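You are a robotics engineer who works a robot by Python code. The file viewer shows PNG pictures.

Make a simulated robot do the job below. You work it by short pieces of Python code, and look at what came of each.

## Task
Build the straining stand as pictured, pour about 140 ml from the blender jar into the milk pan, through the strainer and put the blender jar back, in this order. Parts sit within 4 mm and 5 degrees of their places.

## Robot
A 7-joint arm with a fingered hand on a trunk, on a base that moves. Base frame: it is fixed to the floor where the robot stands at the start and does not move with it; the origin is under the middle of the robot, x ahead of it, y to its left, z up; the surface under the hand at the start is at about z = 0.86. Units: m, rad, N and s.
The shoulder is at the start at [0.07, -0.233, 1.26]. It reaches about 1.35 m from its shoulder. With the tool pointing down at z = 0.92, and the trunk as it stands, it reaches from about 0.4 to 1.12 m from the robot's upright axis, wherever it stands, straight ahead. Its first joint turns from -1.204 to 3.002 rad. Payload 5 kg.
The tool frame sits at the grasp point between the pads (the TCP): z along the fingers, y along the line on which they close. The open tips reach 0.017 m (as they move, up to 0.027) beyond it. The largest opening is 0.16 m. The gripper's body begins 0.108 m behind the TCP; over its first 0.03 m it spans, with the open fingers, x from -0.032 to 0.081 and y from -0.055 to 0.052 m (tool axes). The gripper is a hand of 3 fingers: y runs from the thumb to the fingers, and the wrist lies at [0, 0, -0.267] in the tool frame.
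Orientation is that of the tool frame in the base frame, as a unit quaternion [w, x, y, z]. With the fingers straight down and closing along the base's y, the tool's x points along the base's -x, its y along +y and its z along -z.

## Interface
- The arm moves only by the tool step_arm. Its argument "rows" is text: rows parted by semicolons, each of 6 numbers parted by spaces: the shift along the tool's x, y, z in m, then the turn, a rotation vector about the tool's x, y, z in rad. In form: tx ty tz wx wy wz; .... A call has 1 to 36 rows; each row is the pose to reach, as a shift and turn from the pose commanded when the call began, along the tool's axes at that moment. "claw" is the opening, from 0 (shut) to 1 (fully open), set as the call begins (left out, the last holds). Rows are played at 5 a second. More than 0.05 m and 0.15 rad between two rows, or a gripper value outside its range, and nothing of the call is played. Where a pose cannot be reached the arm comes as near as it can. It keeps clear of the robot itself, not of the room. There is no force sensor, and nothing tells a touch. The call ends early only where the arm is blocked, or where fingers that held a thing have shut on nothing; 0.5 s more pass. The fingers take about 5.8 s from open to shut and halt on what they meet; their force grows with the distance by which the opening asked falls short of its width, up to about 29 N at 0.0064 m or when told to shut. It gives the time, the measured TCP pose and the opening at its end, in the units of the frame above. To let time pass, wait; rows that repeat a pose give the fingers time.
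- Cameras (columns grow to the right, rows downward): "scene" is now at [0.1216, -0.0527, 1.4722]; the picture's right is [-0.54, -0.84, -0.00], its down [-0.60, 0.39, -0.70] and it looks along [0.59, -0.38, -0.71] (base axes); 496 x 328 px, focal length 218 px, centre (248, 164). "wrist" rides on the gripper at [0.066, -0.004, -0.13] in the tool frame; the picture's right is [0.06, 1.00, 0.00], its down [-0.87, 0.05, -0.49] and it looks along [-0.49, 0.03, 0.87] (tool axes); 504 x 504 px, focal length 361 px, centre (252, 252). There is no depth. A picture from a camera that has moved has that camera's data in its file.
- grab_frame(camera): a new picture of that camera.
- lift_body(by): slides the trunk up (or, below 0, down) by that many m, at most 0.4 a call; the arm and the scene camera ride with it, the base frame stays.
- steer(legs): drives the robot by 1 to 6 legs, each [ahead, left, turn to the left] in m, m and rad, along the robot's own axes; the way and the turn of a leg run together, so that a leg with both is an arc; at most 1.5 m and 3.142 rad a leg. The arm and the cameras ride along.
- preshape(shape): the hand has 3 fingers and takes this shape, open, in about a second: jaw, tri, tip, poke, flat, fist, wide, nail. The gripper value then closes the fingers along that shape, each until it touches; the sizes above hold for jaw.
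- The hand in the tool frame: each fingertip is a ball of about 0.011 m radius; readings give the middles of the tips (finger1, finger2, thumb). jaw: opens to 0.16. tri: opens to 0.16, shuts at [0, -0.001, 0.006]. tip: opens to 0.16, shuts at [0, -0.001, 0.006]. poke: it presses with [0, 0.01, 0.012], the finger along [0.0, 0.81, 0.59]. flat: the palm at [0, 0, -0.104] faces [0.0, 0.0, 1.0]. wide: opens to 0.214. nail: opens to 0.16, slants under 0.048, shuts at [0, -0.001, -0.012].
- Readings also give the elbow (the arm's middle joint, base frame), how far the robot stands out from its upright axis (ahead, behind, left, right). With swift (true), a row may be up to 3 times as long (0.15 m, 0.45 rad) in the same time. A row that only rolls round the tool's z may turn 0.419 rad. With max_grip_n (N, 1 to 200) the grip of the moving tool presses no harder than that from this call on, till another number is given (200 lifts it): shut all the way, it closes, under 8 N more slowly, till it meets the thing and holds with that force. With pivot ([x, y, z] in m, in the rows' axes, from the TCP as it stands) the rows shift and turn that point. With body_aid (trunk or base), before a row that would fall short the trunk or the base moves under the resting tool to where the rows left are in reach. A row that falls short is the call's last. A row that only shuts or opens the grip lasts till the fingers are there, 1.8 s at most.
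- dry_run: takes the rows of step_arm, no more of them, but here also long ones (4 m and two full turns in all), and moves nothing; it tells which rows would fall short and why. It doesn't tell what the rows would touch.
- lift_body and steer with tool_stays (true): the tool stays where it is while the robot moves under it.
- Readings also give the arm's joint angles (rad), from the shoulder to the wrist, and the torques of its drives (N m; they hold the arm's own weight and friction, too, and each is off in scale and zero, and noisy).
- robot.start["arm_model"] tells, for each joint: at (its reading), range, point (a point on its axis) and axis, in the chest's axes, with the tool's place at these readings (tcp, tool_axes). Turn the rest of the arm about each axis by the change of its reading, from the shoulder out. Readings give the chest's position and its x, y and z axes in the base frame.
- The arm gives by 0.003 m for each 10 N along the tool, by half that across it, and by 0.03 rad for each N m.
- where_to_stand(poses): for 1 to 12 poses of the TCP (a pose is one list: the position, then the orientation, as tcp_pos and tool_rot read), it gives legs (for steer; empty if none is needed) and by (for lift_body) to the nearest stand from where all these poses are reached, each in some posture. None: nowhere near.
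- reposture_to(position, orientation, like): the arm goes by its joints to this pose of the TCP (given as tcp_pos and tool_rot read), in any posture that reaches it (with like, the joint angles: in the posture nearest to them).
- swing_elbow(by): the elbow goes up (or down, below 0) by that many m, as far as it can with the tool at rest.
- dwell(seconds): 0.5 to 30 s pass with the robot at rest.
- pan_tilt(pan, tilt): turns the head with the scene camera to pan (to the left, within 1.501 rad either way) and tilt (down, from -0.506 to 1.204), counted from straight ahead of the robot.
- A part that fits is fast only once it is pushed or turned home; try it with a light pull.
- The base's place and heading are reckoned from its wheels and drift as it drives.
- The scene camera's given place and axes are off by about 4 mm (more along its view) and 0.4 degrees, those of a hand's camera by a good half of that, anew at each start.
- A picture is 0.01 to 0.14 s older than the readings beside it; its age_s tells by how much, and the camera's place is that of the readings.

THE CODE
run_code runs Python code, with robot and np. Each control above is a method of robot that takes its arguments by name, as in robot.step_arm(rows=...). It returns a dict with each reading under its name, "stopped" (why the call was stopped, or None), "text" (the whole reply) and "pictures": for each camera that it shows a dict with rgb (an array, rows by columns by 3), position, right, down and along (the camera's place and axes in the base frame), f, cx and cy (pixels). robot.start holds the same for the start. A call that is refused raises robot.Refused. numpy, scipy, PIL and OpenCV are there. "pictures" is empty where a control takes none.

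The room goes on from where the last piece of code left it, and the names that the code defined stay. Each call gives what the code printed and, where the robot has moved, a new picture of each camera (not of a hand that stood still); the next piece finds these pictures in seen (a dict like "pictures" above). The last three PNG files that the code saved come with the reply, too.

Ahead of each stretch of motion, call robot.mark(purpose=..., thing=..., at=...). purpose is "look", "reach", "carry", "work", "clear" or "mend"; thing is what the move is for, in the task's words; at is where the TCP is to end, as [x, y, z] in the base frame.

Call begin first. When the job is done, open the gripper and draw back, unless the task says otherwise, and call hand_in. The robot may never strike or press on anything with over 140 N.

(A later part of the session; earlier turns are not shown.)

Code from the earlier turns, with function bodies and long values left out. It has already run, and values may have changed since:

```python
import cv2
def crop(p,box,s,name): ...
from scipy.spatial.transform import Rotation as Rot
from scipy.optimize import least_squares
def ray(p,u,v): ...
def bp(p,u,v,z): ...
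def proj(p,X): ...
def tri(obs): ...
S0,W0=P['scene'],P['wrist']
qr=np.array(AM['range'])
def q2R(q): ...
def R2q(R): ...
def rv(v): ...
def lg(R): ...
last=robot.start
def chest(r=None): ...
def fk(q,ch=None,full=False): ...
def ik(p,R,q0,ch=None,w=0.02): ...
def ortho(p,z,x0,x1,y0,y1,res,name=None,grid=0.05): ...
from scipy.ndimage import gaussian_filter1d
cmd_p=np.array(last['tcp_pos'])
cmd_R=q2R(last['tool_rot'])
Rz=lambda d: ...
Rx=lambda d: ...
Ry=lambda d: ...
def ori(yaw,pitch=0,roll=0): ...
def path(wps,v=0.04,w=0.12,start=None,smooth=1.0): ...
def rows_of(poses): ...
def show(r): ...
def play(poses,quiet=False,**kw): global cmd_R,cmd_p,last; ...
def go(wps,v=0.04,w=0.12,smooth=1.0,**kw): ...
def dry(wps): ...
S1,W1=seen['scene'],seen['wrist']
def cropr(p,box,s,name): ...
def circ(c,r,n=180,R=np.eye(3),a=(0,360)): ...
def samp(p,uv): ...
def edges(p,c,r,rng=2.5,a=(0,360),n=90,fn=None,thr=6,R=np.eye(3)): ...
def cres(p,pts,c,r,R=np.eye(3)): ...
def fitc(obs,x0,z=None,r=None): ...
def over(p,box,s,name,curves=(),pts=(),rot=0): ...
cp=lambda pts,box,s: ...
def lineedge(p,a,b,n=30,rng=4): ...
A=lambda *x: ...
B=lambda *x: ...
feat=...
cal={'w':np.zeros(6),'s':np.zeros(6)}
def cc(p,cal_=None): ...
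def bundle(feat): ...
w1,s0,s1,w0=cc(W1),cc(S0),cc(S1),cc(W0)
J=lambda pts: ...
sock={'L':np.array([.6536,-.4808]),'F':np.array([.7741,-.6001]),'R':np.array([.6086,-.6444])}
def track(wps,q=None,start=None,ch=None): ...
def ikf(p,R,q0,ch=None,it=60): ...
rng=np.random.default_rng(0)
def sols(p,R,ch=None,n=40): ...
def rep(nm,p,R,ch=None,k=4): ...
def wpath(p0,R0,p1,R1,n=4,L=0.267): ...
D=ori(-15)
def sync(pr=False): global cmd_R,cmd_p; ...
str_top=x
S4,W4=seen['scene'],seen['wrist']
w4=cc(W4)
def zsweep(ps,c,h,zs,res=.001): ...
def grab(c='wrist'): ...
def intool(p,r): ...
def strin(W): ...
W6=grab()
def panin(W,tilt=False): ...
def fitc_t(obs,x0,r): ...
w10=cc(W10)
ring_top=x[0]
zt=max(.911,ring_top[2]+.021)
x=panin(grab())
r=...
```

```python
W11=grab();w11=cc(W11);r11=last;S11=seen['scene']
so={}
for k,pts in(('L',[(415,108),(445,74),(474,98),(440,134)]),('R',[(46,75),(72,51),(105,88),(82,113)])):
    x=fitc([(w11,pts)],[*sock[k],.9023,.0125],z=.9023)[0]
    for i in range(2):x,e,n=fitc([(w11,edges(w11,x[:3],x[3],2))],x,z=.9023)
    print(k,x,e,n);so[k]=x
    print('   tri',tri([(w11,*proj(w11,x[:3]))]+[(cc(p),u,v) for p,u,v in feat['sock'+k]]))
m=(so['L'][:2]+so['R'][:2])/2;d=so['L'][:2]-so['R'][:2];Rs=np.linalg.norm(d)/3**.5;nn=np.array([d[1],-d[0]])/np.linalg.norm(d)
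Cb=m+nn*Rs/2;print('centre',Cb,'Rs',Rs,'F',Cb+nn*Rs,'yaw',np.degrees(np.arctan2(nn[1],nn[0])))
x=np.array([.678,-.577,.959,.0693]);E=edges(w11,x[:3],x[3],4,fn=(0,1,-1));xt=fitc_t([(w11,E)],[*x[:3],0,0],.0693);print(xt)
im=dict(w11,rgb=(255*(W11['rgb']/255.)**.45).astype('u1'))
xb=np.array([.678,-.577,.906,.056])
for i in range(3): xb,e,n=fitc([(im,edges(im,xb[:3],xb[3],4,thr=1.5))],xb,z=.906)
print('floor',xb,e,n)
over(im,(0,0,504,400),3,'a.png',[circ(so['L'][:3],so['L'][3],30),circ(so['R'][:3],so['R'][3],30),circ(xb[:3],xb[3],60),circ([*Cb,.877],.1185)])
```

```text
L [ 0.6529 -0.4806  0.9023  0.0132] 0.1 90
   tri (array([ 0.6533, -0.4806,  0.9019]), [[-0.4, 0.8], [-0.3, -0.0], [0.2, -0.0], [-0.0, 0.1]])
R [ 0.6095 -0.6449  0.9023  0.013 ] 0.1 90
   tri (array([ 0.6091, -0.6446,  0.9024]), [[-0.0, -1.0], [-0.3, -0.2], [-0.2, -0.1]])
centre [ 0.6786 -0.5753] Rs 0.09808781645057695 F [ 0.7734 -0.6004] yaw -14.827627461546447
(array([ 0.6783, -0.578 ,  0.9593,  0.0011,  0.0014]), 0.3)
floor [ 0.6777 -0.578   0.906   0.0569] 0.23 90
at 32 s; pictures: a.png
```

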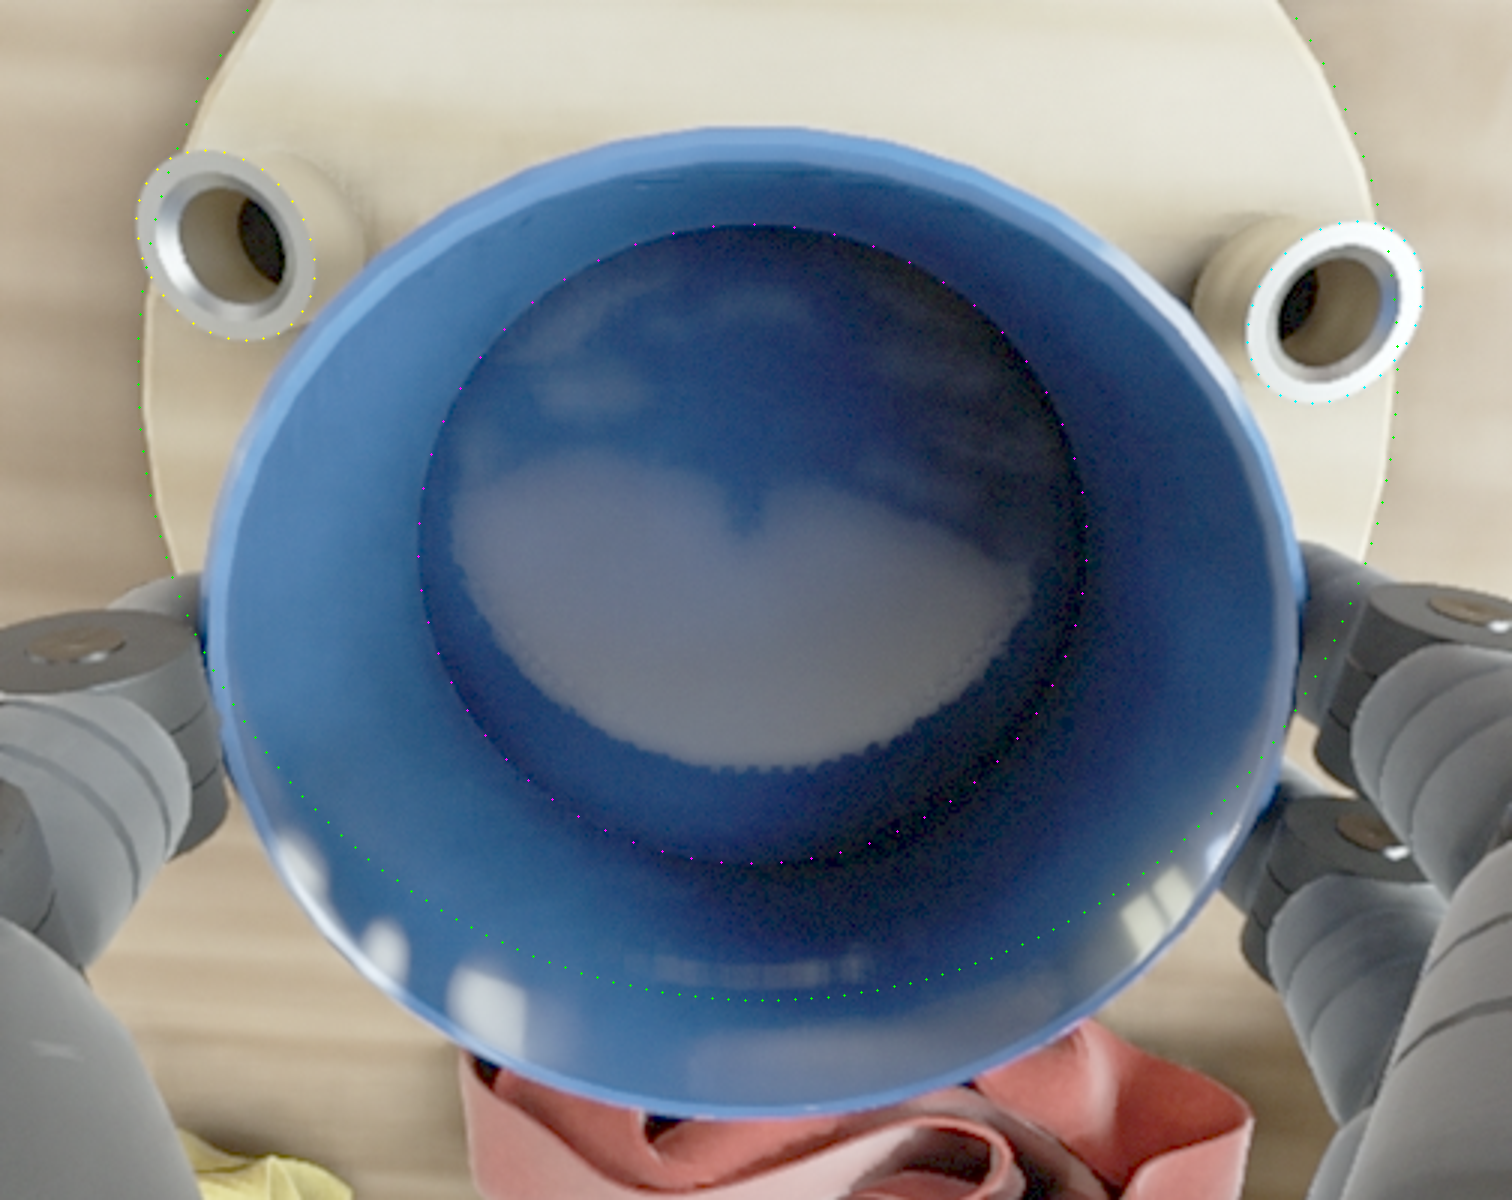

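```python
t=cmd_p[:2]+[.0006,.0027]
r=go([([*t,.94],D,.008),([*t,.9265],D,.005)])
W12=grab();w12=cc(W12);print(panin(W12))
def panfit(w,z=.935):
    x=np.array([*Cb,z,.0693])
    for k in range(2): x,e,n=fitc([(w,edges(w,x[:3],x[3],6-2*k,fn=(0,1,-1)))],x,r=.0693)
    return fitc_t([(w,edges(w,x[:3],x[3],4,fn=(0,1,-1)))],[*x[:3],0,0],.0693)
print(panfit(w12))
```

```text
t 33.9 stopped None tcp [0.6785, -0.571, 0.9272] err mm [-0.1  1.3  0.7] rot err deg [ 0.13  0.1  -0.06] w 0.127
  q [-0.791, 2.075, 0.539, 1.833, -1.178, 0.25, 0.895] tau [27.27, 26.65, 23.15, -5.54, 0.23, 0.22, -0.21] elbow [0.2974, -0.7146, 1.4419]
  tips [[0.0151, 0.072, 0.0054], [-0.0153, 0.072, 0.0068], [0.0001, -0.0779, 0.005]] chest [0.0038, -0.0068, 1.2589] [0.0, -0.0021, -0.001]
(array([-0.0005, -0.0019, -0.0075,  0.0693]), 0.29, 90)
(array([ 0.679 , -0.5735,  0.9338,  0.0004,  0.0008]), 0.3)
at 34 s; pictures: scene, wrist
```

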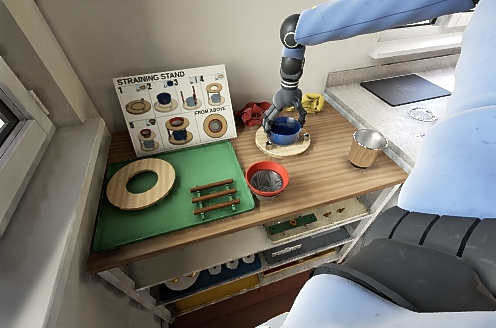

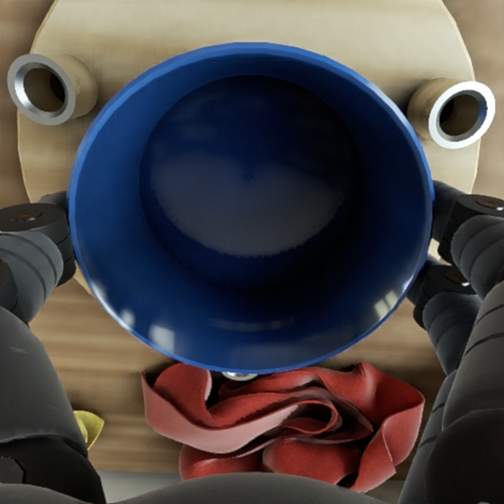

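```python
def sockfit(w,k,z=.9023,rng=5):
    x=np.array([*sock[k],z,.0131])
    for i in range(3):x,e,n=fitc([(w,edges(w,x[:3],x[3],max(2,rng-2*i)))],x,z=z,r=.0131)
    return x,e,n
sock={'L':so['L'][:2].copy(),'R':so['R'][:2].copy(),'F':Cb+nn*Rs}
a,b=sockfit(w12,'L',rng=3),sockfit(w12,'R',rng=3);print(a,b)
off=panfit(w12)[0][:2]-(Cb+((a[0][:2]-sock['L'])+(b[0][:2]-sock['R']))/2);print(off)
if np.linalg.norm(off)<.0025:
    robot.mark(purpose='clear',thing='milk pan',at=[*t,1.0])
    r=play([(cmd_p-[*off*.7,0],cmd_R)]*3,claw=1.0)
    print(panfit(cc(grab())))
    r=go([([*t,1.0],D,.025)])
    W13=grab();w13=cc(W13);print(panfit(w13),[sockfit(w13,k,rng=3) for k in 'LR'])
```

```text
(array([ 0.6536, -0.4811,  0.9023,  0.0131]), 0.3, 90) (array([ 0.6089, -0.6457,  0.9023,  0.0131]), 0.95, 51)
[0.0003 0.0025]
t 34.9 stopped None tcp [0.678, -0.5741, 0.9253] err mm [-0.4 -0.1 -1.2] rot err deg [ 0.01  0.11 -0.06] w 0.1523
  q [-0.792, 2.073, 0.538, 1.833, -1.176, 0.248, 0.894] tau [27.65, 27.07, 22.77, -5.87, -0.05, 0.0, -0.21] elbow [0.2956, -0.715, 1.4393]
  tips [[0.0153, 0.0885, 0.0054], [-0.0147, 0.0891, 0.0058], [-0.0006, -0.0899, 0.0049]] chest [0.004, -0.0067, 1.2587] [0.0, -0.0021, -0.001]
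(array([ 0.6778, -0.574 ,  0.936 ,  0.0025, -0.0062]), 0.31)
t 36.6 stopped None tcp [0.6765, -0.5722, 0.9976] err mm [-2.1  0.1 -2.4] rot err deg [ 0.01  0.11 -0.17] w 0.1595
  q [-0.653, 2.112, 0.487, 1.838, -1.227, 0.339, 0.89] tau [26.95, 30.12, 22.93, -7.4, -0.16, 0.01, -0.19] elbow [0.282, -0.7056, 1.4835]
  tips [[0.0152, 0.0917, 0.0061], [-0.0155, 0.0899, 0.0055], [0.0006, -0.0921, 0.0049]] chest [0.004, -0.0068, 1.2591] [0.0, -0.0021, -0.001]
(array([ 0.6786, -0.5736,  0.9346,  0.0054,  0.0018]), 0.12) [(array([ 0.6532, -0.4803,  0.9023,  0.0131]), 0.1, 90), (array([ 0.6097, -0.6437,  0.9023,  0.0131]), 0.3, 90)]
at 37 s; pictures: scene, wrist
```

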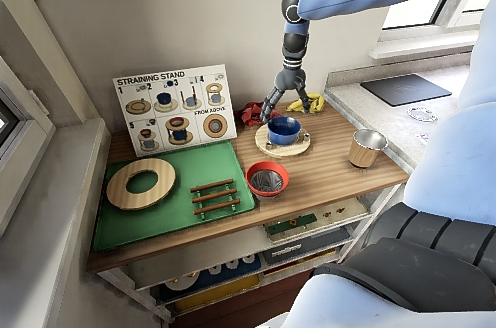

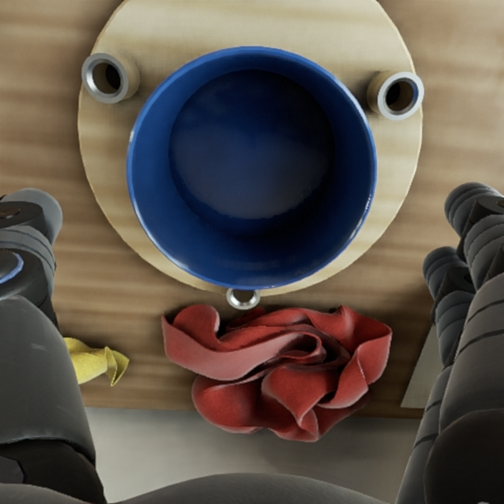

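```python
S13=seen['scene']
def sil(p,a,b,r):
    "silhouette lines of a cylinder"
    a=np.array(a);b=np.array(b);d=(b-a)/np.linalg.norm(b-a);v=p['position']-a;v-=d*(v@d);Dn=np.linalg.norm(v);v/=Dn;n=np.cross(d,v)
    c=r/Dn;s=np.sqrt(1-c*c)
    return [(a+r*(c*v+k*s*n),b+r*(c*v+k*s*n)) for k in(1,-1)]
def sedges(p,a,b,r,ts,rng=3,fn=None,thr=4):
    out=[]
    for A_,B_ in sil(p,a,b,r):
        o=[]
        for t in ts:
            c=proj(p,A_+(B_-A_)*t);tt=proj(p,A_+(B_-A_)*(t+.01))-c;tt/=np.linalg.norm(tt);nr=np.array([tt[1],-tt[0]]);nr*=np.sign(nr@(c-proj(p,a+(b-a)*t)))
            if not(3<c[0]<p['rgb'].shape[1]-3 and 3<c[1]<p['rgb'].shape[0]-3):continue
            s=np.arange(-rng-.5,rng+.51,.1);V=np.mean([samp(p,c+s[:,None]*nr+j*tt) for j in(-1,0,1)],0)
            g=gaussian_filter1d(V,4,axis=0,order=1)*10;g=np.linalg.norm(g,axis=1) if fn is None else g@np.array(fn,float);j=np.argmax(g)
            if 4<j<len(s)-5 and g[j]>thr:o.append(c+s[j]*nr)
        out.append(np.array(o).reshape(-1,2))
    return out
def sres(p,E,a,b,r):
    o=[]
    for (A_,B_),e in zip(sil(p,a,b,r),E):
        u,v=proj(p,A_),proj(p,B_);t=(v-u)/np.linalg.norm(v-u);o.append((e-u)@[t[1],-t[0]])
    return np.concatenate(o)
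w6=cc(W6)
for i,(wa,wb,p6) in enumerate([((172,233),(1035,292),(389,143.5)),((165,507),(985,560),(376,201)),((159,757),(939,803),(364,250))]):
    print(i,tri([(w1,*cp(wa,(200,50),7)),(w6,*p6)]))
rods=[]
for i,(wa,wb) in enumerate([((170,233),(1032,292)),((163,507),(983,560)),((157,757),(937,803))]):
    a=bp(w1,*cp(wa,(200,50),7),.88);b=bp(w1,*cp(wb,(200,50),7),.88)
    ob=[(w1,sedges(w1,a,b,.0078,np.linspace(.03,.97,30),fn=(-1,1,0)))]
    for w in(w6,)+((w4,) if i==0 else()): ob.append((w,sedges(w,a,b,.0078,np.linspace(.03 if w is w6 and i!=1 else .12,.45 if i==0 else .35,12),5,fn=(-1,1,0))))
    nrm=np.cross((b-a)/np.linalg.norm(b-a),[0,0,1])
    f=lambda x:np.concatenate([sres(p,E,a+nrm*x[0]+[0,0,x[2]],b+nrm*x[1]+[0,0,x[2]],x[3]) for p,E in ob])
    s=least_squares(f,[0,0,0,.0078],loss='soft_l1',f_scale=.3,x_scale=1e-3);x=s.x
    a2=a+nrm*x[0]+[0,0,x[2]];b2=b+nrm*x[1]+[0,0,x[2]];rods.append((a2,b2))
    print(a2,b2,'r',x[3],'len',np.linalg.norm(b2-a2),'yaw',np.degrees(np.arctan2(*(b2-a2)[[1,0]])),np.median(abs(s.fun)))
c=sockfit(w12,'L',rng=3)[0][:2]
over(w12,(395,60,504,165),9,'a.png',[circ([*c,.9023],.010,40),circ([*c,.9003],.008,40),circ([*c,.880],.008,40),circ([*c,.878],.013,40)])
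crop(W6,(340,80,504,290),5,'b.png')
print('F',tri([(w13,243,295.5),(w0,*B(303,627))]),bp(w13,243,295.5,.9023))
over(w13,(215,275,275,320),14,'c.png',[circ([*sock['F'],.9023],.0131,40)])
print('tray floor',zsweep([w1,w6],(.55,-.24),.02,np.arange(.855,.89,.001)))
```

```text
0 (array([ 0.4954, -0.2481,  0.8683]), [[-0.0, 0.1], [0.1, -0.1]])
1 (array([ 0.5396, -0.2599,  0.8709]), [[-0.1, 0.2], [0.3, -0.3]])
2 (array([ 0.584 , -0.2717,  0.8713]), [[-0.2, 0.2], [0.3, -0.3]])
[ 0.4945 -0.2474  0.8766] [ 0.5332 -0.1035  0.8766] r 0.007811702905336785 len 0.14903469738241448 yaw 74.96488120044683 0.2944232792852695
[ 0.539  -0.2594  0.8724] [ 0.5775 -0.1155  0.8724] r 0.00787628671759886 len 0.14897875144724917 yaw 74.99385828693954 0.11020000680023512
[ 0.5826 -0.271   0.8741] [ 0.621  -0.1275  0.8741] r 0.007644759316714423 len 0.14855536317705204 yaw 74.9875207851149 0.10128412464057485
F (array([ 0.7743, -0.6003,  0.9003]), [[0.0, 0.2], [0.0, -0.1]]) [ 0.7728 -0.6     0.9023]
tray floor (np.float64(0.866), np.float64(0.76))
at 37 s; pictures: a.png, b.png, c.png
```

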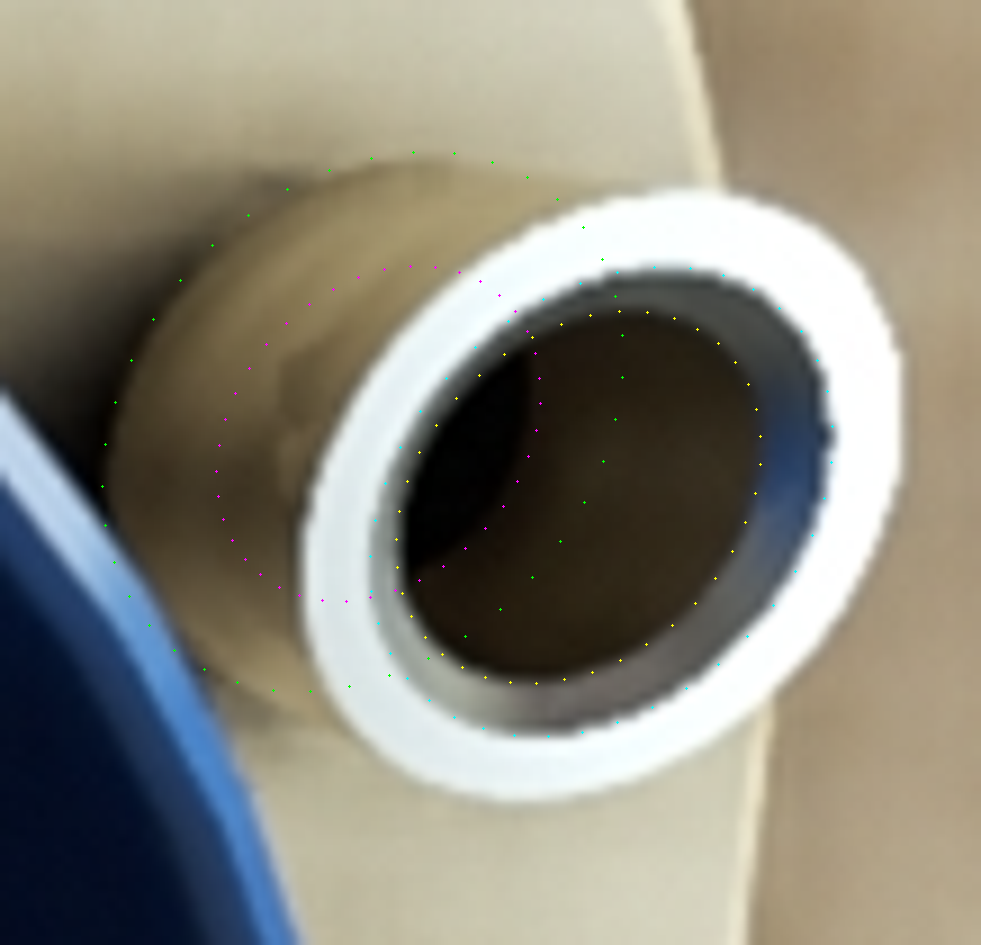

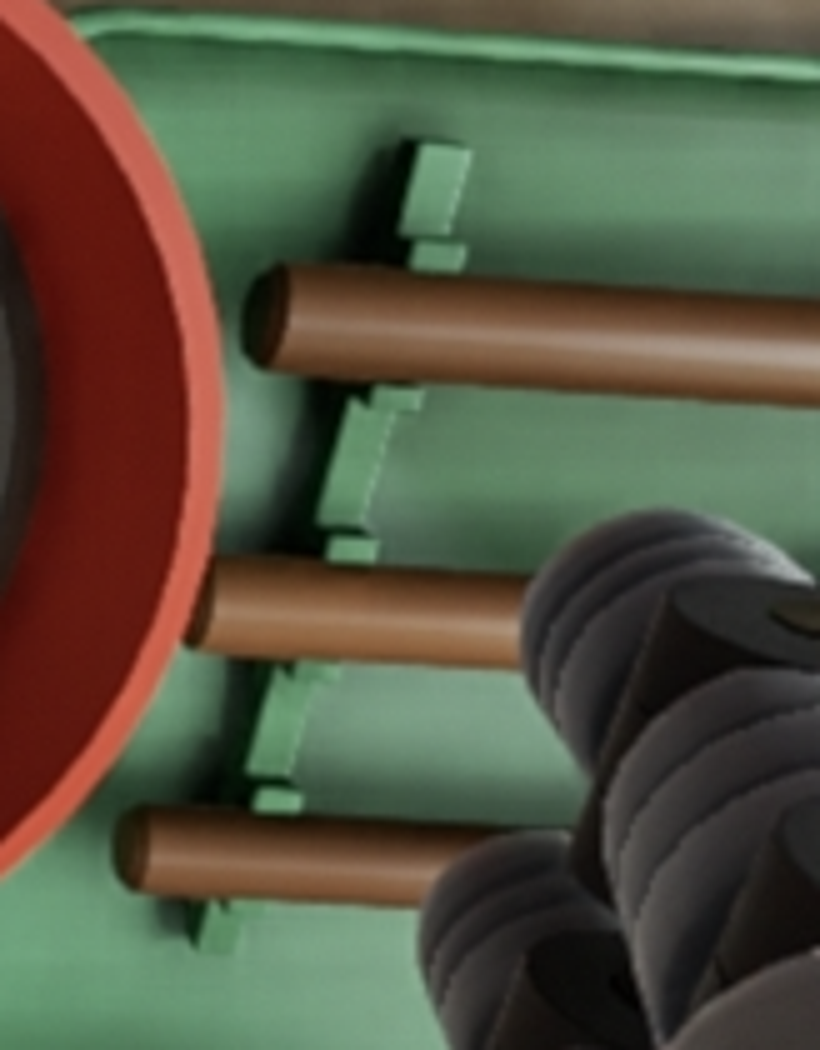

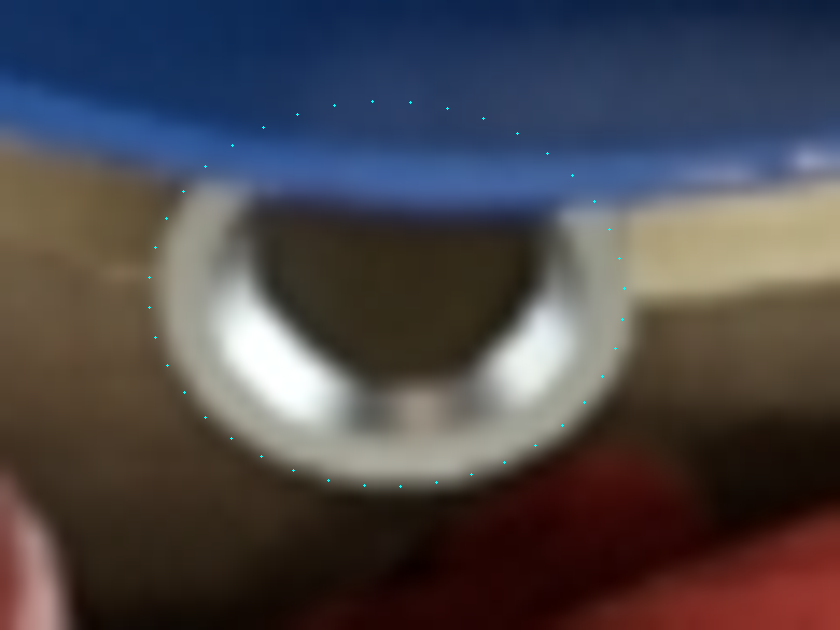

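```python
import warnings;warnings.filterwarnings('ignore')
def segd(a,b,P_):
    d=b-a;t=np.clip((P_-a)@d/(d@d),0,1);return np.linalg.norm(a+t[:,None]*d-P_,axis=1).min()
JP=np.vstack([circ([.408,-.737,.98],.058,24),[[.39,-.825,.96]]])
def clear(q,ch=None):
    p,R,pts,_=fk(q,ch,True);return min(segd(pts[3],pts[4],JP),segd(pts[4],pts[5],JP),segd(pts[5],p,JP))
def manifold(p,R,ch,q0):
    p=np.array(p);q,e=ikf(p,R,q0,ch);k=0
    while not e<1e-3 and k<6: q,e=ikf(p,R,np.array(q0)+rng.normal(0,.35,7),ch);k+=1
    if not e<1e-3:return []
    out=[q]
    for sg in(1,-1):
        qq=q.copy();pv=None
        for i in range(25):
            pp,RR,pts,ax=fk(qq,ch,True);v=np.linalg.svd(np.vstack([np.cross(ax,pp-pts).T,ax.T]))[2][-1]
            v=v*sg*np.sign(v[np.argmax(abs(v))]) if pv is None else v*np.sign(v@pv)
            pv=v;q2,e=ikf(p,R,qq+.15*v,ch,10)
            if not e<1e-3 or np.linalg.norm(q2-qq)<.02:break
            qq=q2;out.append(qq)
    return out
marg=lambda q:np.minimum(q-qr[:,0],qr[:,1]-q).min()
poses={'rod0':([.509,-.193,.88],ori(75)),'rod2':([.606,-.182,.88],ori(75)),'L15':([*sock['L'],.97],ori(15,90)),'R-20':([*sock['R'],.97],ori(-20,90)),'R85':([*sock['R'],.97],ori(85,90)),'F50':([*sock['F'],.97],ori(50,90)),
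'ringpick':([.72,-.082,.89],ori(-15)),'ringput':([.657,-.657,1.08],ori(-15)),'strput':([.679,-.575,1.15],ori(-15)),'strpick':([.48,-.345,.95],ori(-15))}
for dz in(-.2,-.1,0,.1,.2):
    ch=(chest()[0]+[0,0,dz],chest()[1])
    for fam,q0 in(('A',[-.6,2.1,.4,1.9,-.8,.4,0]),('B',[1.8,.9,-2.1,1.9,-.8,.4,0])):
        s=''
        for k,(p_,R_) in poses.items():
            M=[q for q in manifold(p_,R_,ch,q0) if (q[1]>1.57)==(fam=='A')]
            if M:
                q=max(M,key=marg);s+=' %s %.2f'%(k,marg(q))+('(%.2f/%.2f)'%(clear(q,ch),max(clear(q,ch) for q in M)) if k[0] in 'LRF' else '')
            else:s+=' %s --'%k
        print(dz,fam,s)
```

```text
-0.2 A  rod0 0.09 rod2 0.14 L15 -- R-20 -- R85 0.37(0.06/0.14) F50 -- ringpick -- ringput 0.13 strput 0.04 strpick 0.10
-0.2 B  rod0 0.09 rod2 0.31 L15 -- R-20 -- R85 -- F50 -- ringpick 0.37 ringput -- strput -- strpick 0.10
-0.1 A  rod0 0.07 rod2 0.12 L15 -- R-20 -- R85 -- F50 -- ringpick -- ringput 0.25 strput 0.16 strpick 0.04
-0.1 B  rod0 0.07 rod2 0.29 L15 -- R-20 -- R85 0.37(0.09/0.14) F50 0.91(0.02/0.03) ringpick 0.35 ringput -- strput -- strpick 0.04
0 A  rod0 0.07 rod2 0.05 L15 -- R-20 -- R85 -- F50 -- ringpick -- ringput 0.32 strput 0.26 strpick 0.04
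0 B  rod0 0.10 rod2 0.32 L15 -- R-20 -- R85 0.35(0.11/0.14) F50 1.00(0.04/0.04) ringpick 0.40 ringput -- strput 0.00 strpick 0.04
0.1 A  rod0 -- rod2 -- L15 -- R-20 -- R85 -- F50 -- ringpick -- ringput 0.39 strput 0.33 strpick 0.09
0.1 B  rod0 0.18 rod2 0.35 L15 0.43(0.12/0.13) R-20 0.39(0.10/0.10) R85 0.32(0.12/0.14) F50 1.08(0.04/0.06) ringpick 0.38 ringput 0.07 strput 0.04 strpick 0.09
0.2 A  rod0 -- rod2 -- L15 -- R-20 -- R85 -- F50 -- ringpick -- ringput 0.46 strput 0.39 strpick 0.14
0.2 B  rod0 0.30 rod2 0.38 L15 0.59(0.13/0.13) R-20 0.55(0.10/0.10) R85 0.27(0.13/0.14) F50 1.01(0.08/0.08) ringpick 0.42 ringput 0.15 strput 0.15 strpick 0.18
at 37 s; pictures: none, as the robot has not moved
```

```python
robot.mark(purpose='look',thing='room above the straining stand',at=list(map(float,cmd_p)))
last=robot.pan_tilt(pan=-0.65,tilt=0.1)
ch=(chest()[0]+[0,0,.2],chest()[1])
qB=[1.8,.9,-2.1,1.9,-.8,.4,0]
for k,y in(('F',60),('F',70),('F',80),('R',80),('R',85),('L',15)):
    M=sorted(manifold([*sock[k],.97],ori(y,90),ch,qB),key=lambda q:q[4]);print(k,y)
    for q in M[::4]:print('   ',q.round(2),'clear %.3f'%clear(q,ch),fk(q,ch,True)[2][3].round(2),fk(q,ch,True)[2][4].round(2))
```

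```text
F 60
    [ 0.51  0.91 -0.35  0.75 -1.47  1.01 -1.72] clear 0.124 [ 0.28 -0.67  1.17] [ 0.63 -0.88  1.05]
    [ 0.44  1.01 -0.49  0.93 -1.07  1.15 -1.39] clear 0.127 [ 0.24 -0.7   1.19] [ 0.61 -0.86  1.05]
    [ 0.4   1.08 -0.62  1.05 -0.63  1.22 -1.04] clear 0.118 [ 0.21 -0.72  1.21] [ 0.58 -0.84  1.05]
    [ 0.41  1.13 -0.8   1.1  -0.18  1.24 -0.69] clear 0.101 [ 0.2  -0.73  1.23] [ 0.57 -0.82  1.03]
    [ 0.5   1.15 -1.03  1.09  0.25  1.24 -0.36] clear 0.081 [ 0.21 -0.73  1.24] [ 0.55 -0.82  1.  ]
    [ 0.62  1.14 -1.28  1.04  0.67  1.21 -0.04] clear 0.063 [ 0.23 -0.73  1.25] [ 0.55 -0.82  0.97]
    [ 0.74  1.1  -1.55  0.93  1.06  1.16  0.28] clear 0.054 [ 0.27 -0.72  1.25] [ 0.55 -0.82  0.95]
    [ 0.84  1.02 -1.82  0.77  1.43  1.03  0.58] clear 0.054 [ 0.31 -0.69  1.24] [ 0.56 -0.84  0.93]
F 70
    [ 1.1   0.86 -1.88  0.51 -1.36  2.   -1.97] clear 0.207 [ 0.41 -0.64  1.27] [ 0.73 -0.83  1.05]
    [ 0.98  0.95 -1.47  0.61 -1.24  1.69 -1.74] clear 0.194 [ 0.37 -0.67  1.26] [ 0.7  -0.85  1.06]
    [ 0.83  1.03 -1.21  0.76 -0.95  1.53 -1.41] clear 0.174 [ 0.32 -0.69  1.25] [ 0.67 -0.85  1.06]
    [ 0.73  1.08 -1.12  0.89 -0.54  1.48 -1.02] clear 0.151 [ 0.28 -0.71  1.25] [ 0.63 -0.84  1.05]
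    [ 0.68  1.1  -1.15  0.94 -0.09  1.46 -0.64] clear 0.125 [ 0.26 -0.72  1.25] [ 0.61 -0.83  1.03]
    [ 0.67  1.08 -1.22  0.92  0.36  1.47 -0.25] clear 0.097 [ 0.26 -0.71  1.24] [ 0.59 -0.83  0.99]
    [ 0.67  1.03 -1.26  0.82  0.8   1.5   0.14] clear 0.070 [ 0.28 -0.69  1.21] [ 0.59 -0.83  0.96]
    [ 0.64  0.92 -1.16  0.66  1.16  1.62  0.53] clear 0.048 [ 0.3  -0.66  1.17] [ 0.61 -0.82  0.92]
    [ 0.61  0.8  -0.83  0.52  1.34  1.92  0.81] clear 0.044 [ 0.33 -0.62  1.14] [ 0.64 -0.8   0.91]
F 80
    [ 1.12  0.84 -1.93  0.47 -0.95  2.01 -1.59] clear 0.216 [ 0.42 -0.63  1.27] [ 0.74 -0.82  1.06]
    [ 1.05  0.93 -1.69  0.6  -0.75  1.83 -1.33] clear 0.202 [ 0.39 -0.66  1.27] [ 0.71 -0.84  1.06]
    [ 0.94  1.   -1.5   0.71 -0.39  1.72 -0.95] clear 0.174 [ 0.35 -0.68  1.26] [ 0.68 -0.84  1.05]
    [ 0.85  1.01 -1.38  0.75  0.03  1.69 -0.55] clear 0.142 [ 0.32 -0.69  1.25] [ 0.65 -0.84  1.02]
    [ 0.76  0.97 -1.28  0.7   0.44  1.73 -0.14] clear 0.108 [ 0.32 -0.68  1.22] [ 0.64 -0.83  0.98]
    [ 0.71  0.88 -1.1   0.57  0.8   1.86  0.24] clear 0.081 [ 0.33 -0.64  1.18] [ 0.65 -0.82  0.95]
R 80
    [ 1.19  1.09 -2.16  0.86 -1.15  2.01 -1.99] clear 0.125 [ 0.33 -0.72  1.33] [ 0.6  -0.87  1.05]
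    [ 1.04  1.18 -1.82  0.92 -0.99  1.83 -1.72] clear 0.125 [ 0.28 -0.74  1.33] [ 0.58 -0.89  1.06]
    [ 0.84  1.24 -1.52  1.   -0.71  1.71 -1.38] clear 0.125 [ 0.24 -0.75  1.32] [ 0.55 -0.89  1.06]
    [ 0.66  1.27 -1.31  1.05 -0.34  1.67 -1.  ] clear 0.125 [ 0.2  -0.76  1.31] [ 0.52 -0.89  1.05]
    [ 0.51  1.27 -1.17  1.07  0.07  1.65 -0.62] clear 0.113 [ 0.18 -0.76  1.29] [ 0.49 -0.89  1.02]
    [ 0.41  1.23 -1.07  1.04  0.49  1.68 -0.22] clear 0.086 [ 0.18 -0.75  1.26] [ 0.47 -0.88  0.99]
    [ 0.33  1.14 -0.93  0.95  0.87  1.76  0.19] clear 0.057 [ 0.18 -0.73  1.22] [ 0.48 -0.87  0.95]
    [ 0.27  1.01 -0.65  0.87  1.12  1.96  0.57] clear 0.022 [ 0.18 -0.7   1.16] [ 0.5  -0.86  0.92]
R 85
    [ 1.22  1.08 -2.21  0.85 -0.97  2.01 -1.83] clear 0.135 [ 0.34 -0.71  1.34] [ 0.61 -0.87  1.05]
    [ 1.08  1.17 -1.89  0.92 -0.74  1.85 -1.5 ] clear 0.135 [ 0.29 -0.74  1.33] [ 0.58 -0.88  1.06]
    [ 0.9   1.23 -1.63  0.98 -0.41  1.77 -1.12] clear 0.135 [ 0.25 -0.75  1.32] [ 0.55 -0.89  1.05]
    [ 0.72  1.24 -1.41  1.01 -0.04  1.74 -0.75] clear 0.129 [ 0.22 -0.75  1.3 ] [ 0.52 -0.89  1.03]
    [ 0.55  1.22 -1.22  0.99  0.34  1.76 -0.36] clear 0.101 [ 0.2  -0.75  1.27] [ 0.5  -0.89  1.  ]
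    [ 0.42  1.15 -1.02  0.93  0.7   1.83  0.03] clear 0.070 [ 0.2  -0.73  1.23] [ 0.5  -0.88  0.97]
    [ 0.33  1.03 -0.73  0.85  0.97  2.    0.41] clear 0.034 [ 0.2  -0.7   1.17] [ 0.51 -0.86  0.94]
L 15
    [-0.52  0.66  0.18  1.96 -0.06  0.19 -0.92] clear 0.130 [-0.12 -0.58  1.06] [ 0.3  -0.56  0.98]
    [-0.53  0.95 -0.11  1.95  0.35  0.17 -0.76] clear 0.130 [-0.06 -0.69  1.16] [ 0.3  -0.56  0.98]
    [-0.38  1.18 -0.48  1.94  0.68  0.11 -0.63] clear 0.129 [ 0.02 -0.75  1.24] [ 0.3  -0.57  0.98]
    [-0.08  1.3  -0.93  1.92  0.89  0.05 -0.56] clear 0.128 [ 0.08 -0.77  1.28] [ 0.3  -0.57  0.97]
    [ 0.29  1.34 -1.38  1.91  1.01  0.01 -0.52] clear 0.127 [ 0.13 -0.77  1.3 ] [ 0.3  -0.57  0.97]
    [ 0.66  1.33 -1.83  1.9   1.13 -0.03 -0.49] clear 0.126 [ 0.17 -0.77  1.32] [ 0.3  -0.58  0.97]
    [ 1.02  1.28 -2.29  1.89  1.26 -0.09 -0.45] clear 0.121 [ 0.22 -0.76  1.34] [ 0.31 -0.58  0.97]
at 38 s; pictures: scene, wrist
```

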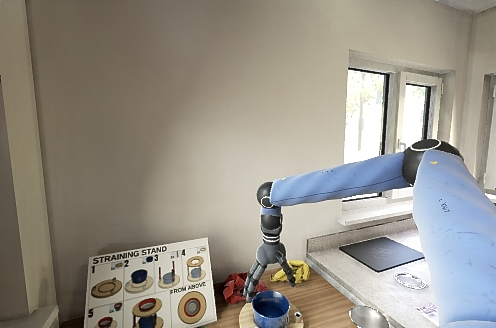

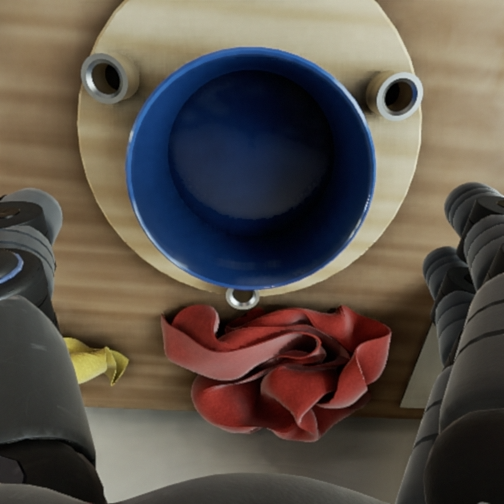

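```python
S14=seen['scene']
lv=np.array([np.cos(np.radians(75)),np.sin(np.radians(75)),0]);av=np.array([lv[1],-lv[0],0]);ez=np.array([0,0,1.])
g2=(rods[2][0]+rods[2][1])/2+.018*lv
robot.mark(purpose='reach',thing='first rod of the straining stand',at=[float(g2[0]),float(g2[1]),.88])
last=robot.pan_tilt(pan=-0.62,tilt=0.85)
last=robot.lift_body(by=0.2);sync();show(last)
W15=grab()
hov=np.array([g2[0],g2[1],1.08])
M=sorted(manifold(hov,ori(75),chest(),qB),key=marg);qt=M[-1];print(qt,marg(qt))
q0=np.array(last['joint angles'])
for t_ in np.linspace(0,1,9):
    p_,R_,pts,_=fk(q0+(qt-q0)*t_,full=True);print(p_.round(2),R_[:,2].round(2),pts[3].round(2))
```

```text
t 42.5 stopped None tcp [0.6764, -0.5734, 1.1978] err mm [-0.2 -1.1 -1. ] rot err deg [ 0.01  0.11 -0.06] w 0.1595
  q [-0.653, 2.112, 0.489, 1.84, -1.227, 0.339, 0.892] tau [27.24, 29.13, 22.21, -7.56, -0.13, -0.06, -0.22] elbow [0.2792, -0.7037, 1.6826]
  tips [[0.0152, 0.0917, 0.0061], [-0.0155, 0.0899, 0.0055], [0.0006, -0.0921, 0.0049]] chest [0.0056, -0.0085, 1.4593] [0.0, -0.0021, -0.001]
[ 1.9799  0.6599 -2.1656  2.1982 -1.1172  0.0694  0.149 ] 0.3151032934394653
[ 0.68 -0.57  1.2 ] [ 0. -0. -1.] [ 0.29 -0.71  1.68]
[ 0.6  -0.65  1.18] [ 0.05  0.07 -1.  ] [ 0.17 -0.76  1.64]
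[ 0.55 -0.64  1.11] [ 0.08  0.2  -0.98] [ 0.11 -0.79  1.55]
[ 0.55 -0.55  1.04] [ 0.08  0.36 -0.93] [ 0.11 -0.8   1.45]
[ 0.57 -0.42  1.01] [ 0.04  0.49 -0.87] [ 0.17 -0.78  1.37]
[ 0.59 -0.28  1.01] [-0.03  0.53 -0.85] [ 0.28 -0.75  1.34]
[ 0.59 -0.18  1.03] [-0.1   0.46 -0.88] [ 0.39 -0.69  1.38]
[ 0.59 -0.14  1.05] [-0.1   0.27 -0.96] [ 0.47 -0.63  1.48]
[ 0.61 -0.18  1.08] [ 0.  0. -1.] [ 0.51 -0.55  1.62]
at 43 s; pictures: scene, wrist
```

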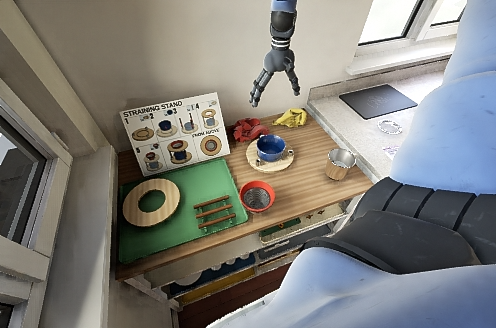

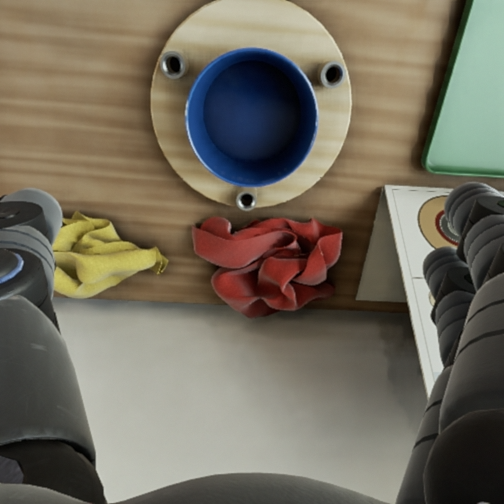

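```python
hov=np.array([g2[0],g2[1],1.12])
qt=sorted(manifold(hov,ori(75),chest(),qB),key=marg)[-1]
try:
    last=robot.reposture_to(position=list(map(float,hov)),orientation=list(map(float,R2q(ori(75)))),like=list(map(float,qt)));sync();show(last)
except robot.Refused as e: print(e)
```

```text
t 55.0 stopped None tcp [0.6066, -0.181, 1.1207] err mm [0.1 0.9 0.9] rot err deg [-0.14  0.18 -0.12] w 0.1595
  q [2.004, 0.679, -2.084, 2.215, -1.196, 0.129, 0.166] tau [33.62, -7.03, 20.82, -3.79, -0.17, 0.06, -0.2] elbow [0.494, -0.5579, 1.6382]
  tips [[0.0152, 0.0917, 0.0061], [-0.0155, 0.0899, 0.0055], [0.0006, -0.0921, 0.0049]] chest [0.0071, -0.005, 1.4586] [0.0, -0.0021, -0.001]
at 55 s; pictures: scene, wrist
```

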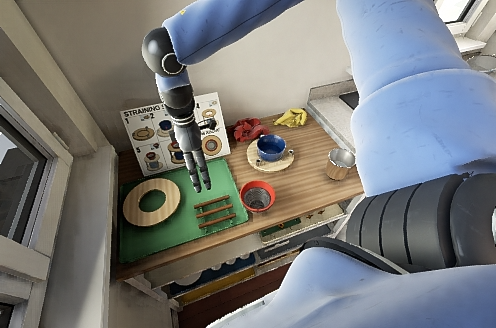

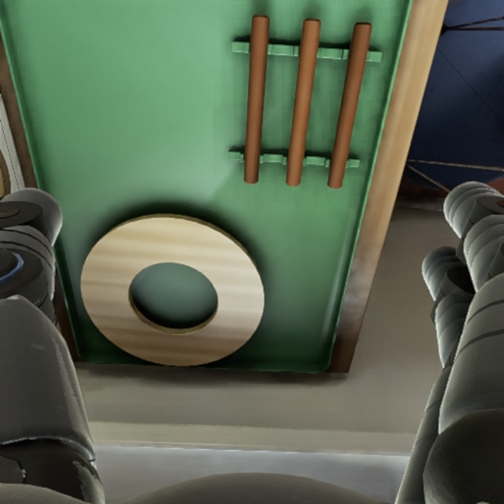

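```python
W16=grab();S16=seen['scene']
r=go([([g2[0],g2[1],.93],ori(75))],v=.012,claw=0.17,max_grip_n=15)
W17=grab()
cropr(W16,(60,195,290,385),5,'a.png')
```

```text
t 59.0 stopped None tcp [0.6049, -0.1814, 0.9294] err mm [-1.6  0.4 -0.6] rot err deg [-0.07  0.09 -0.11] w 0.0269
  q [1.73, 0.625, -2.199, 2.094, -1.045, -0.145, 0.082] tau [35.39, -2.23, 20.06, 1.67, -0.16, 0.04, -0.21] elbow [0.5426, -0.5381, 1.5094]
  tips [[0.0149, 0.0239, 0.0066], [-0.0158, 0.0245, 0.0063], [-0.0001, -0.0246, 0.0049]] chest [0.007, -0.0061, 1.4563] [0.0, -0.0021, -0.001]
at 59 s; pictures: scene, wrist, a.png
```

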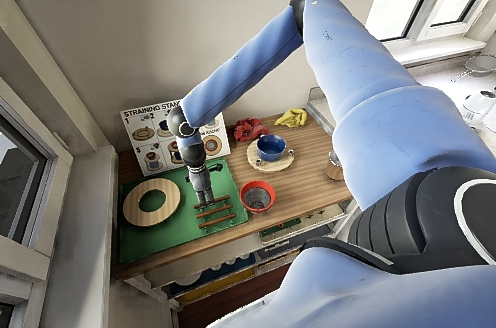

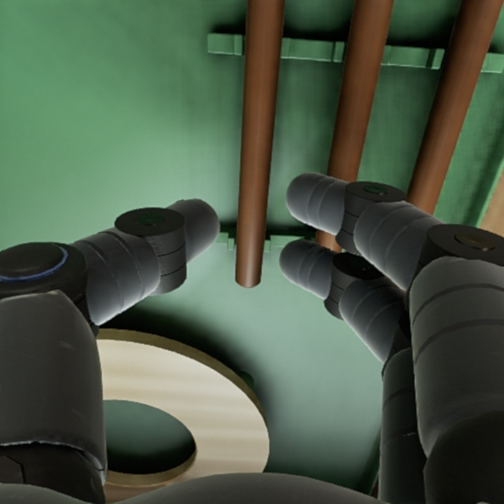

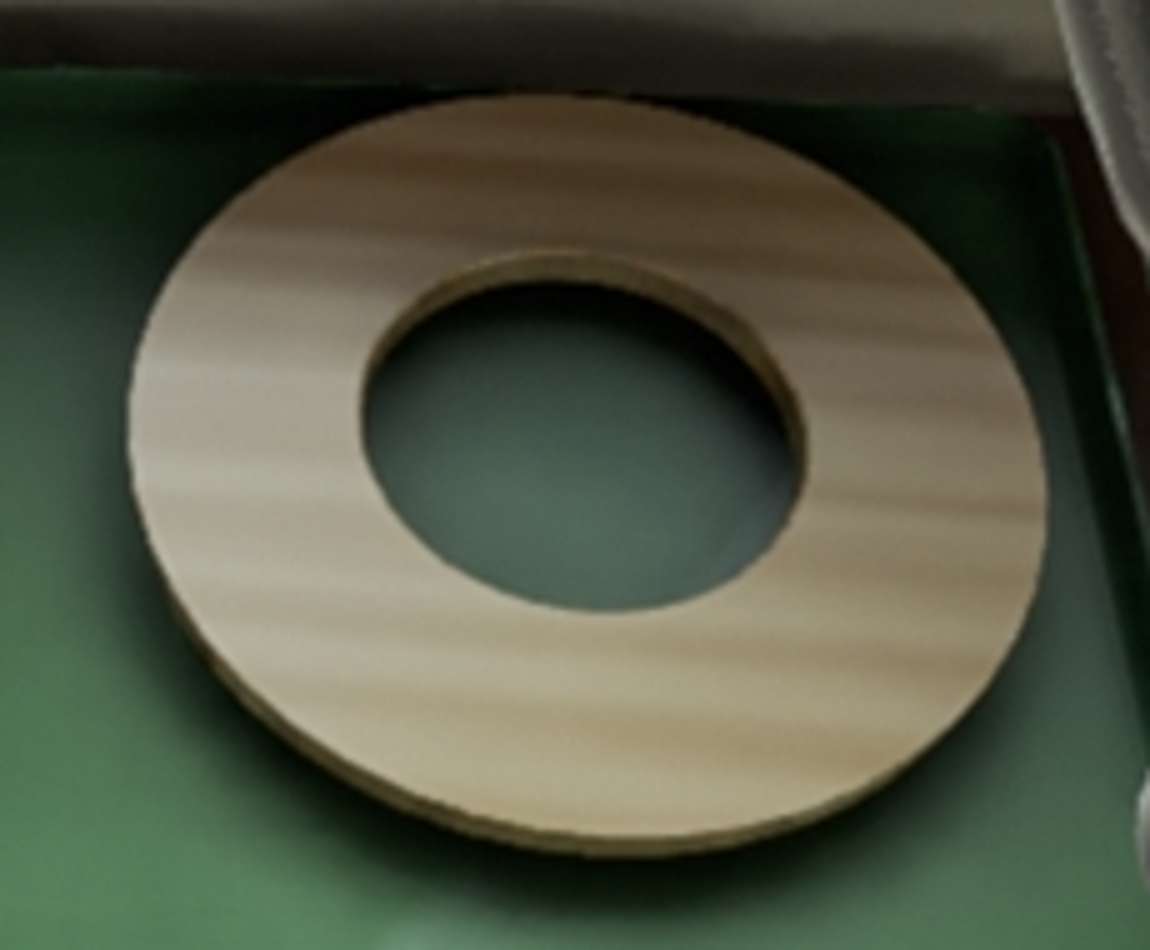

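```python
w15,w16,w17=cc(W15),cc(W16),cc(W17)
# observations: (kind,name,picture,data)
OBS=[];PAR={}
for i in range(3):
    a,b=rods[i];a=a.copy();b=b.copy();a[2]=b[2]=.874;PAR['rod%d'%i]=np.array([(a+b)@av/2,0])
    for W,ts in((W1,np.linspace(.05,.95,14)),(W16,np.linspace(.05,.95,14)),(W17,np.linspace(.1,.7 if i<2 else .95,14)),(W6,np.linspace(.1,.35,6))):
        OBS.append(('rod','rod%d'%i,W,sedges(cc(W),a,b,.0078,ts,5,fn=(-1,1,0),thr=3)))
PAR['rodzr']=np.array([.874,.0078]);PAR['ringo']=ring_top.copy();PAR['sockzr']=np.array([.9023,.0131]);PAR['pan']=np.array([.6786,-.5736,.935,.0693]);PAR['str']=str_top.copy()
PAR['ringi']=np.array([.055])
for k in 'LRF':PAR['s'+k]=sock[k].copy()
for W,ks in((W0,'LRF'),(W1,'L'),(W4,'L'),(W6,'L'),(W11,'LR'),(W13,'LR'),(W15,'LRF')):
    for k in ks:
        x,e,n=sockfit(cc(W),k,rng=2);OBS.append(('pt','s'+k,W,proj(cc(W),x[:3])))
for W in(W13,W15):OBS.append(('circ','pan',W,edges(cc(W),PAR['pan'][:3],.0693,3,n=24,fn=(0,1,-1))))
for W,a in((W16,(-20,170)),(W17,(130,190)),(W1,(290,350))):OBS.append(('circ','ringo',W,edges(cc(W),ring_top[:3],ring_top[3],4,a=a,n=16,fn=(-1,0,0),thr=3)))
for k in('cardBR','above','cardline'):
    PAR[k]=tri(feat[k])[0]
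    for p_,u,v in feat[k]:
        if p_['f']>300:OBS.append(('pt',k,p_,np.array([u,v])))
def rodab(Pm,k):
    c=av*Pm[k][0]+lv*(-.037)+ez*Pm['rodzr'][0];d=lv+av*Pm[k][1];return c-.075*d,c+.075*d
def cres2(p,pts,c,r):
    d=p['along']+np.outer(pts[:,0]-p['cx'],p['right'])/p['f']+np.outer(pts[:,1]-p['cy'],p['down'])/p['f']
    X=p['position']+d*((c[2]-p['position'][2])/d[:,2])[:,None]-c;th=np.arctan2(X[:,1],X[:,0])
    u=proj(p,c+r*np.stack([np.cos(th),np.sin(th),0*th],1));v=proj(p,c+r*np.stack([np.cos(th+.001),np.sin(th+.001),0*th],1))-u;v/=np.linalg.norm(v,axis=1)[:,None]
    e=pts-u;return e[:,0]*v[:,1]-e[:,1]*v[:,0]
def adj(p,c):
    M=np.stack([p['right'],p['down'],p['along']],1);M2=M@cv2.Rodrigues(c[3:])[0]
    return dict(p,position=p['position']+M@c[:3],right=M2[:,0],down=M2[:,1],along=M2[:,2])
def BA(pr=True):
    ims=[];[ims.append(o[2]) for o in OBS if not any(o[2] is m for m in ims)];ks=list(PAR);sz=np.cumsum([0]+[len(PAR[k]) for k in ks])+6+6*len(ims)
    def f(x,parts=False):
        Pm={k:x[sz[i]:sz[i+1]] for i,k in enumerate(ks)};o=[x[:3]/.002,x[3:6]/.004];C={}
        for i,m in enumerate(ims):
            d=x[6+6*i:12+6*i];o+=[d[:3]/.0004,d[3:]/.001];C[id(m)]=adj(m,x[:6]+d)
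        n0=len(o)
        for kind,k,W,dat in OBS:
            p=C[id(W)]
            if kind=='rod':e=sres(p,dat,*rodab(Pm,k),Pm['rodzr'][1])/.8
            elif kind=='pt':e=(proj(p,Pm[k] if len(Pm[k])==3 else [*Pm[k],Pm['sockzr'][0]])-dat)/.3
            else:e=cres2(p,dat,Pm[k][:3],Pm[k][3])/.8
            o.append(e)
        return (o[n0:],Pm,C) if parts else np.concatenate(o)
    s=least_squares(f,np.concatenate([cal['w'],np.zeros(6*len(ims))]+[PAR[k] for k in ks]),loss='soft_l1',x_scale=1e-3,max_nfev=25)
    o,Pm,C=f(s.x,True);PAR.update(Pm);cal['w']=s.x[:6]
    sd=np.sqrt(np.diag(np.linalg.pinv(s.jac.T@s.jac)))
    print('cal',s.x[:6],'sd',sd[:6])
    if pr:
        for i,k in enumerate(ks):print(k,PAR[k],sd[sz[i]:sz[i+1]])
        print([round(float(np.sqrt(np.mean(e**2))),1) for e in o]);print((s.x[6:6+6*len(ims)].reshape(-1,6)*1e3).round(1))
    return C
C=BA()
a,b=rodab(PAR,'rod2')
ends=lambda c,d,r: circ(c,r,24,Rot.align_vectors([d],[[0,0,1]])[0].as_matrix())
over(C[id(W16)],(220,0,400,200),6,'a.png',[ends(e,lv,.0078) for i in range(3) for e in rodab(PAR,'rod%d'%i)])
WT=intool(W17,last)
tips=np.array(last['fingertips'])
over(dict(WT,rgb=(255*(W17['rgb']/255.)**.6).astype('u1')),(100,150,420,350),4,'b.png',[ends(t_,t_-WT['position'],.011) for t_ in tips])
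cropr(dict(rgb=(255*(W17['rgb']/255.)**.5).astype('u1')),(80,300,300,504),5,'c.png')
```

```text
cal [ 0.     -0.0002 -0.0002  0.0015 -0.0016  0.0003] sd [0.0009 0.0013 0.0018 0.0016 0.0015 0.0015]
rod0 [ 0.54   -0.0022] [0.0009 0.0028]
rod1 [ 0.5854 -0.0035] [0.0008 0.0028]
rod2 [ 0.6305 -0.0017] [0.0009 0.0024]
rodzr [0.876  0.0078] [0.0023 0.    ]
ringo [0.7442 0.0024 0.8866 0.1133] [0.0013 0.0017 0.0029 0.0008]
sockzr [0.903  0.0112] [0.0021    nan]
pan [ 0.6782 -0.5729  0.9342  0.0695] [0.0009 0.001  0.0025 0.0004]
str [ 0.7178 -0.2634  0.96    0.0677] [nan  0. nan  0.]
ringi [0.066] [0.]
sL [ 0.6521 -0.48  ] [0.0008 0.001 ]
sR [ 0.6091 -0.6436] [0.0008 0.001 ]
sF [ 0.7741 -0.5997] [0.001  0.0011]
cardBR [ 0.8026 -0.4169  0.8629] [0.0013 0.0012 0.0025]
above [ 0.8553 -0.3437  0.9164] [0.0014 0.0012 0.0025]
cardline [ 0.8737 -0.4246  0.9807] [0.0014 0.0012 0.0024]
[0.3, 0.4, 0.8, 0.4, 0.3, 0.4, 0.3, 0.3, 0.3, 0.3, 0.4, 0.5, 7.1, 0.3, 1.1, 3.9, 0.2, 0.6, 0.2, 0.2, 0.5, 1.6, 3.2, 6.9, 0.6, 0.5, 0.4, 0.1, 0.8, 0.2, 0.3, 0.3, 0.1, 0.1, 0.2, 0.3]
[[-0.1 -0.2 -0.1  0.5 -0.4  0.4]
 [ 0.4 -0.   0.  -0.   1.7 -0.1]
 [-0.3  0.  -0.1  0.2 -0.7  0.4]
 [ 0.3  0.1  0.1 -0.2  0.5 -0.5]
 [-0.1  0.2  0.1 -0.6 -0.2  0.1]
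 [ 0.1 -0.1  0.1  0.2  0.3 -0. ]
 [ 0.1 -0.2  0.1  0.1  0.2 -0.2]
 [-0.2  0.  -0.2  0.1 -0.3 -1.2]
 [-0.1  0.1 -0.1 -0.2 -0.4  0.9]]
at 59 s; pictures: a.png, b.png, c.png
```

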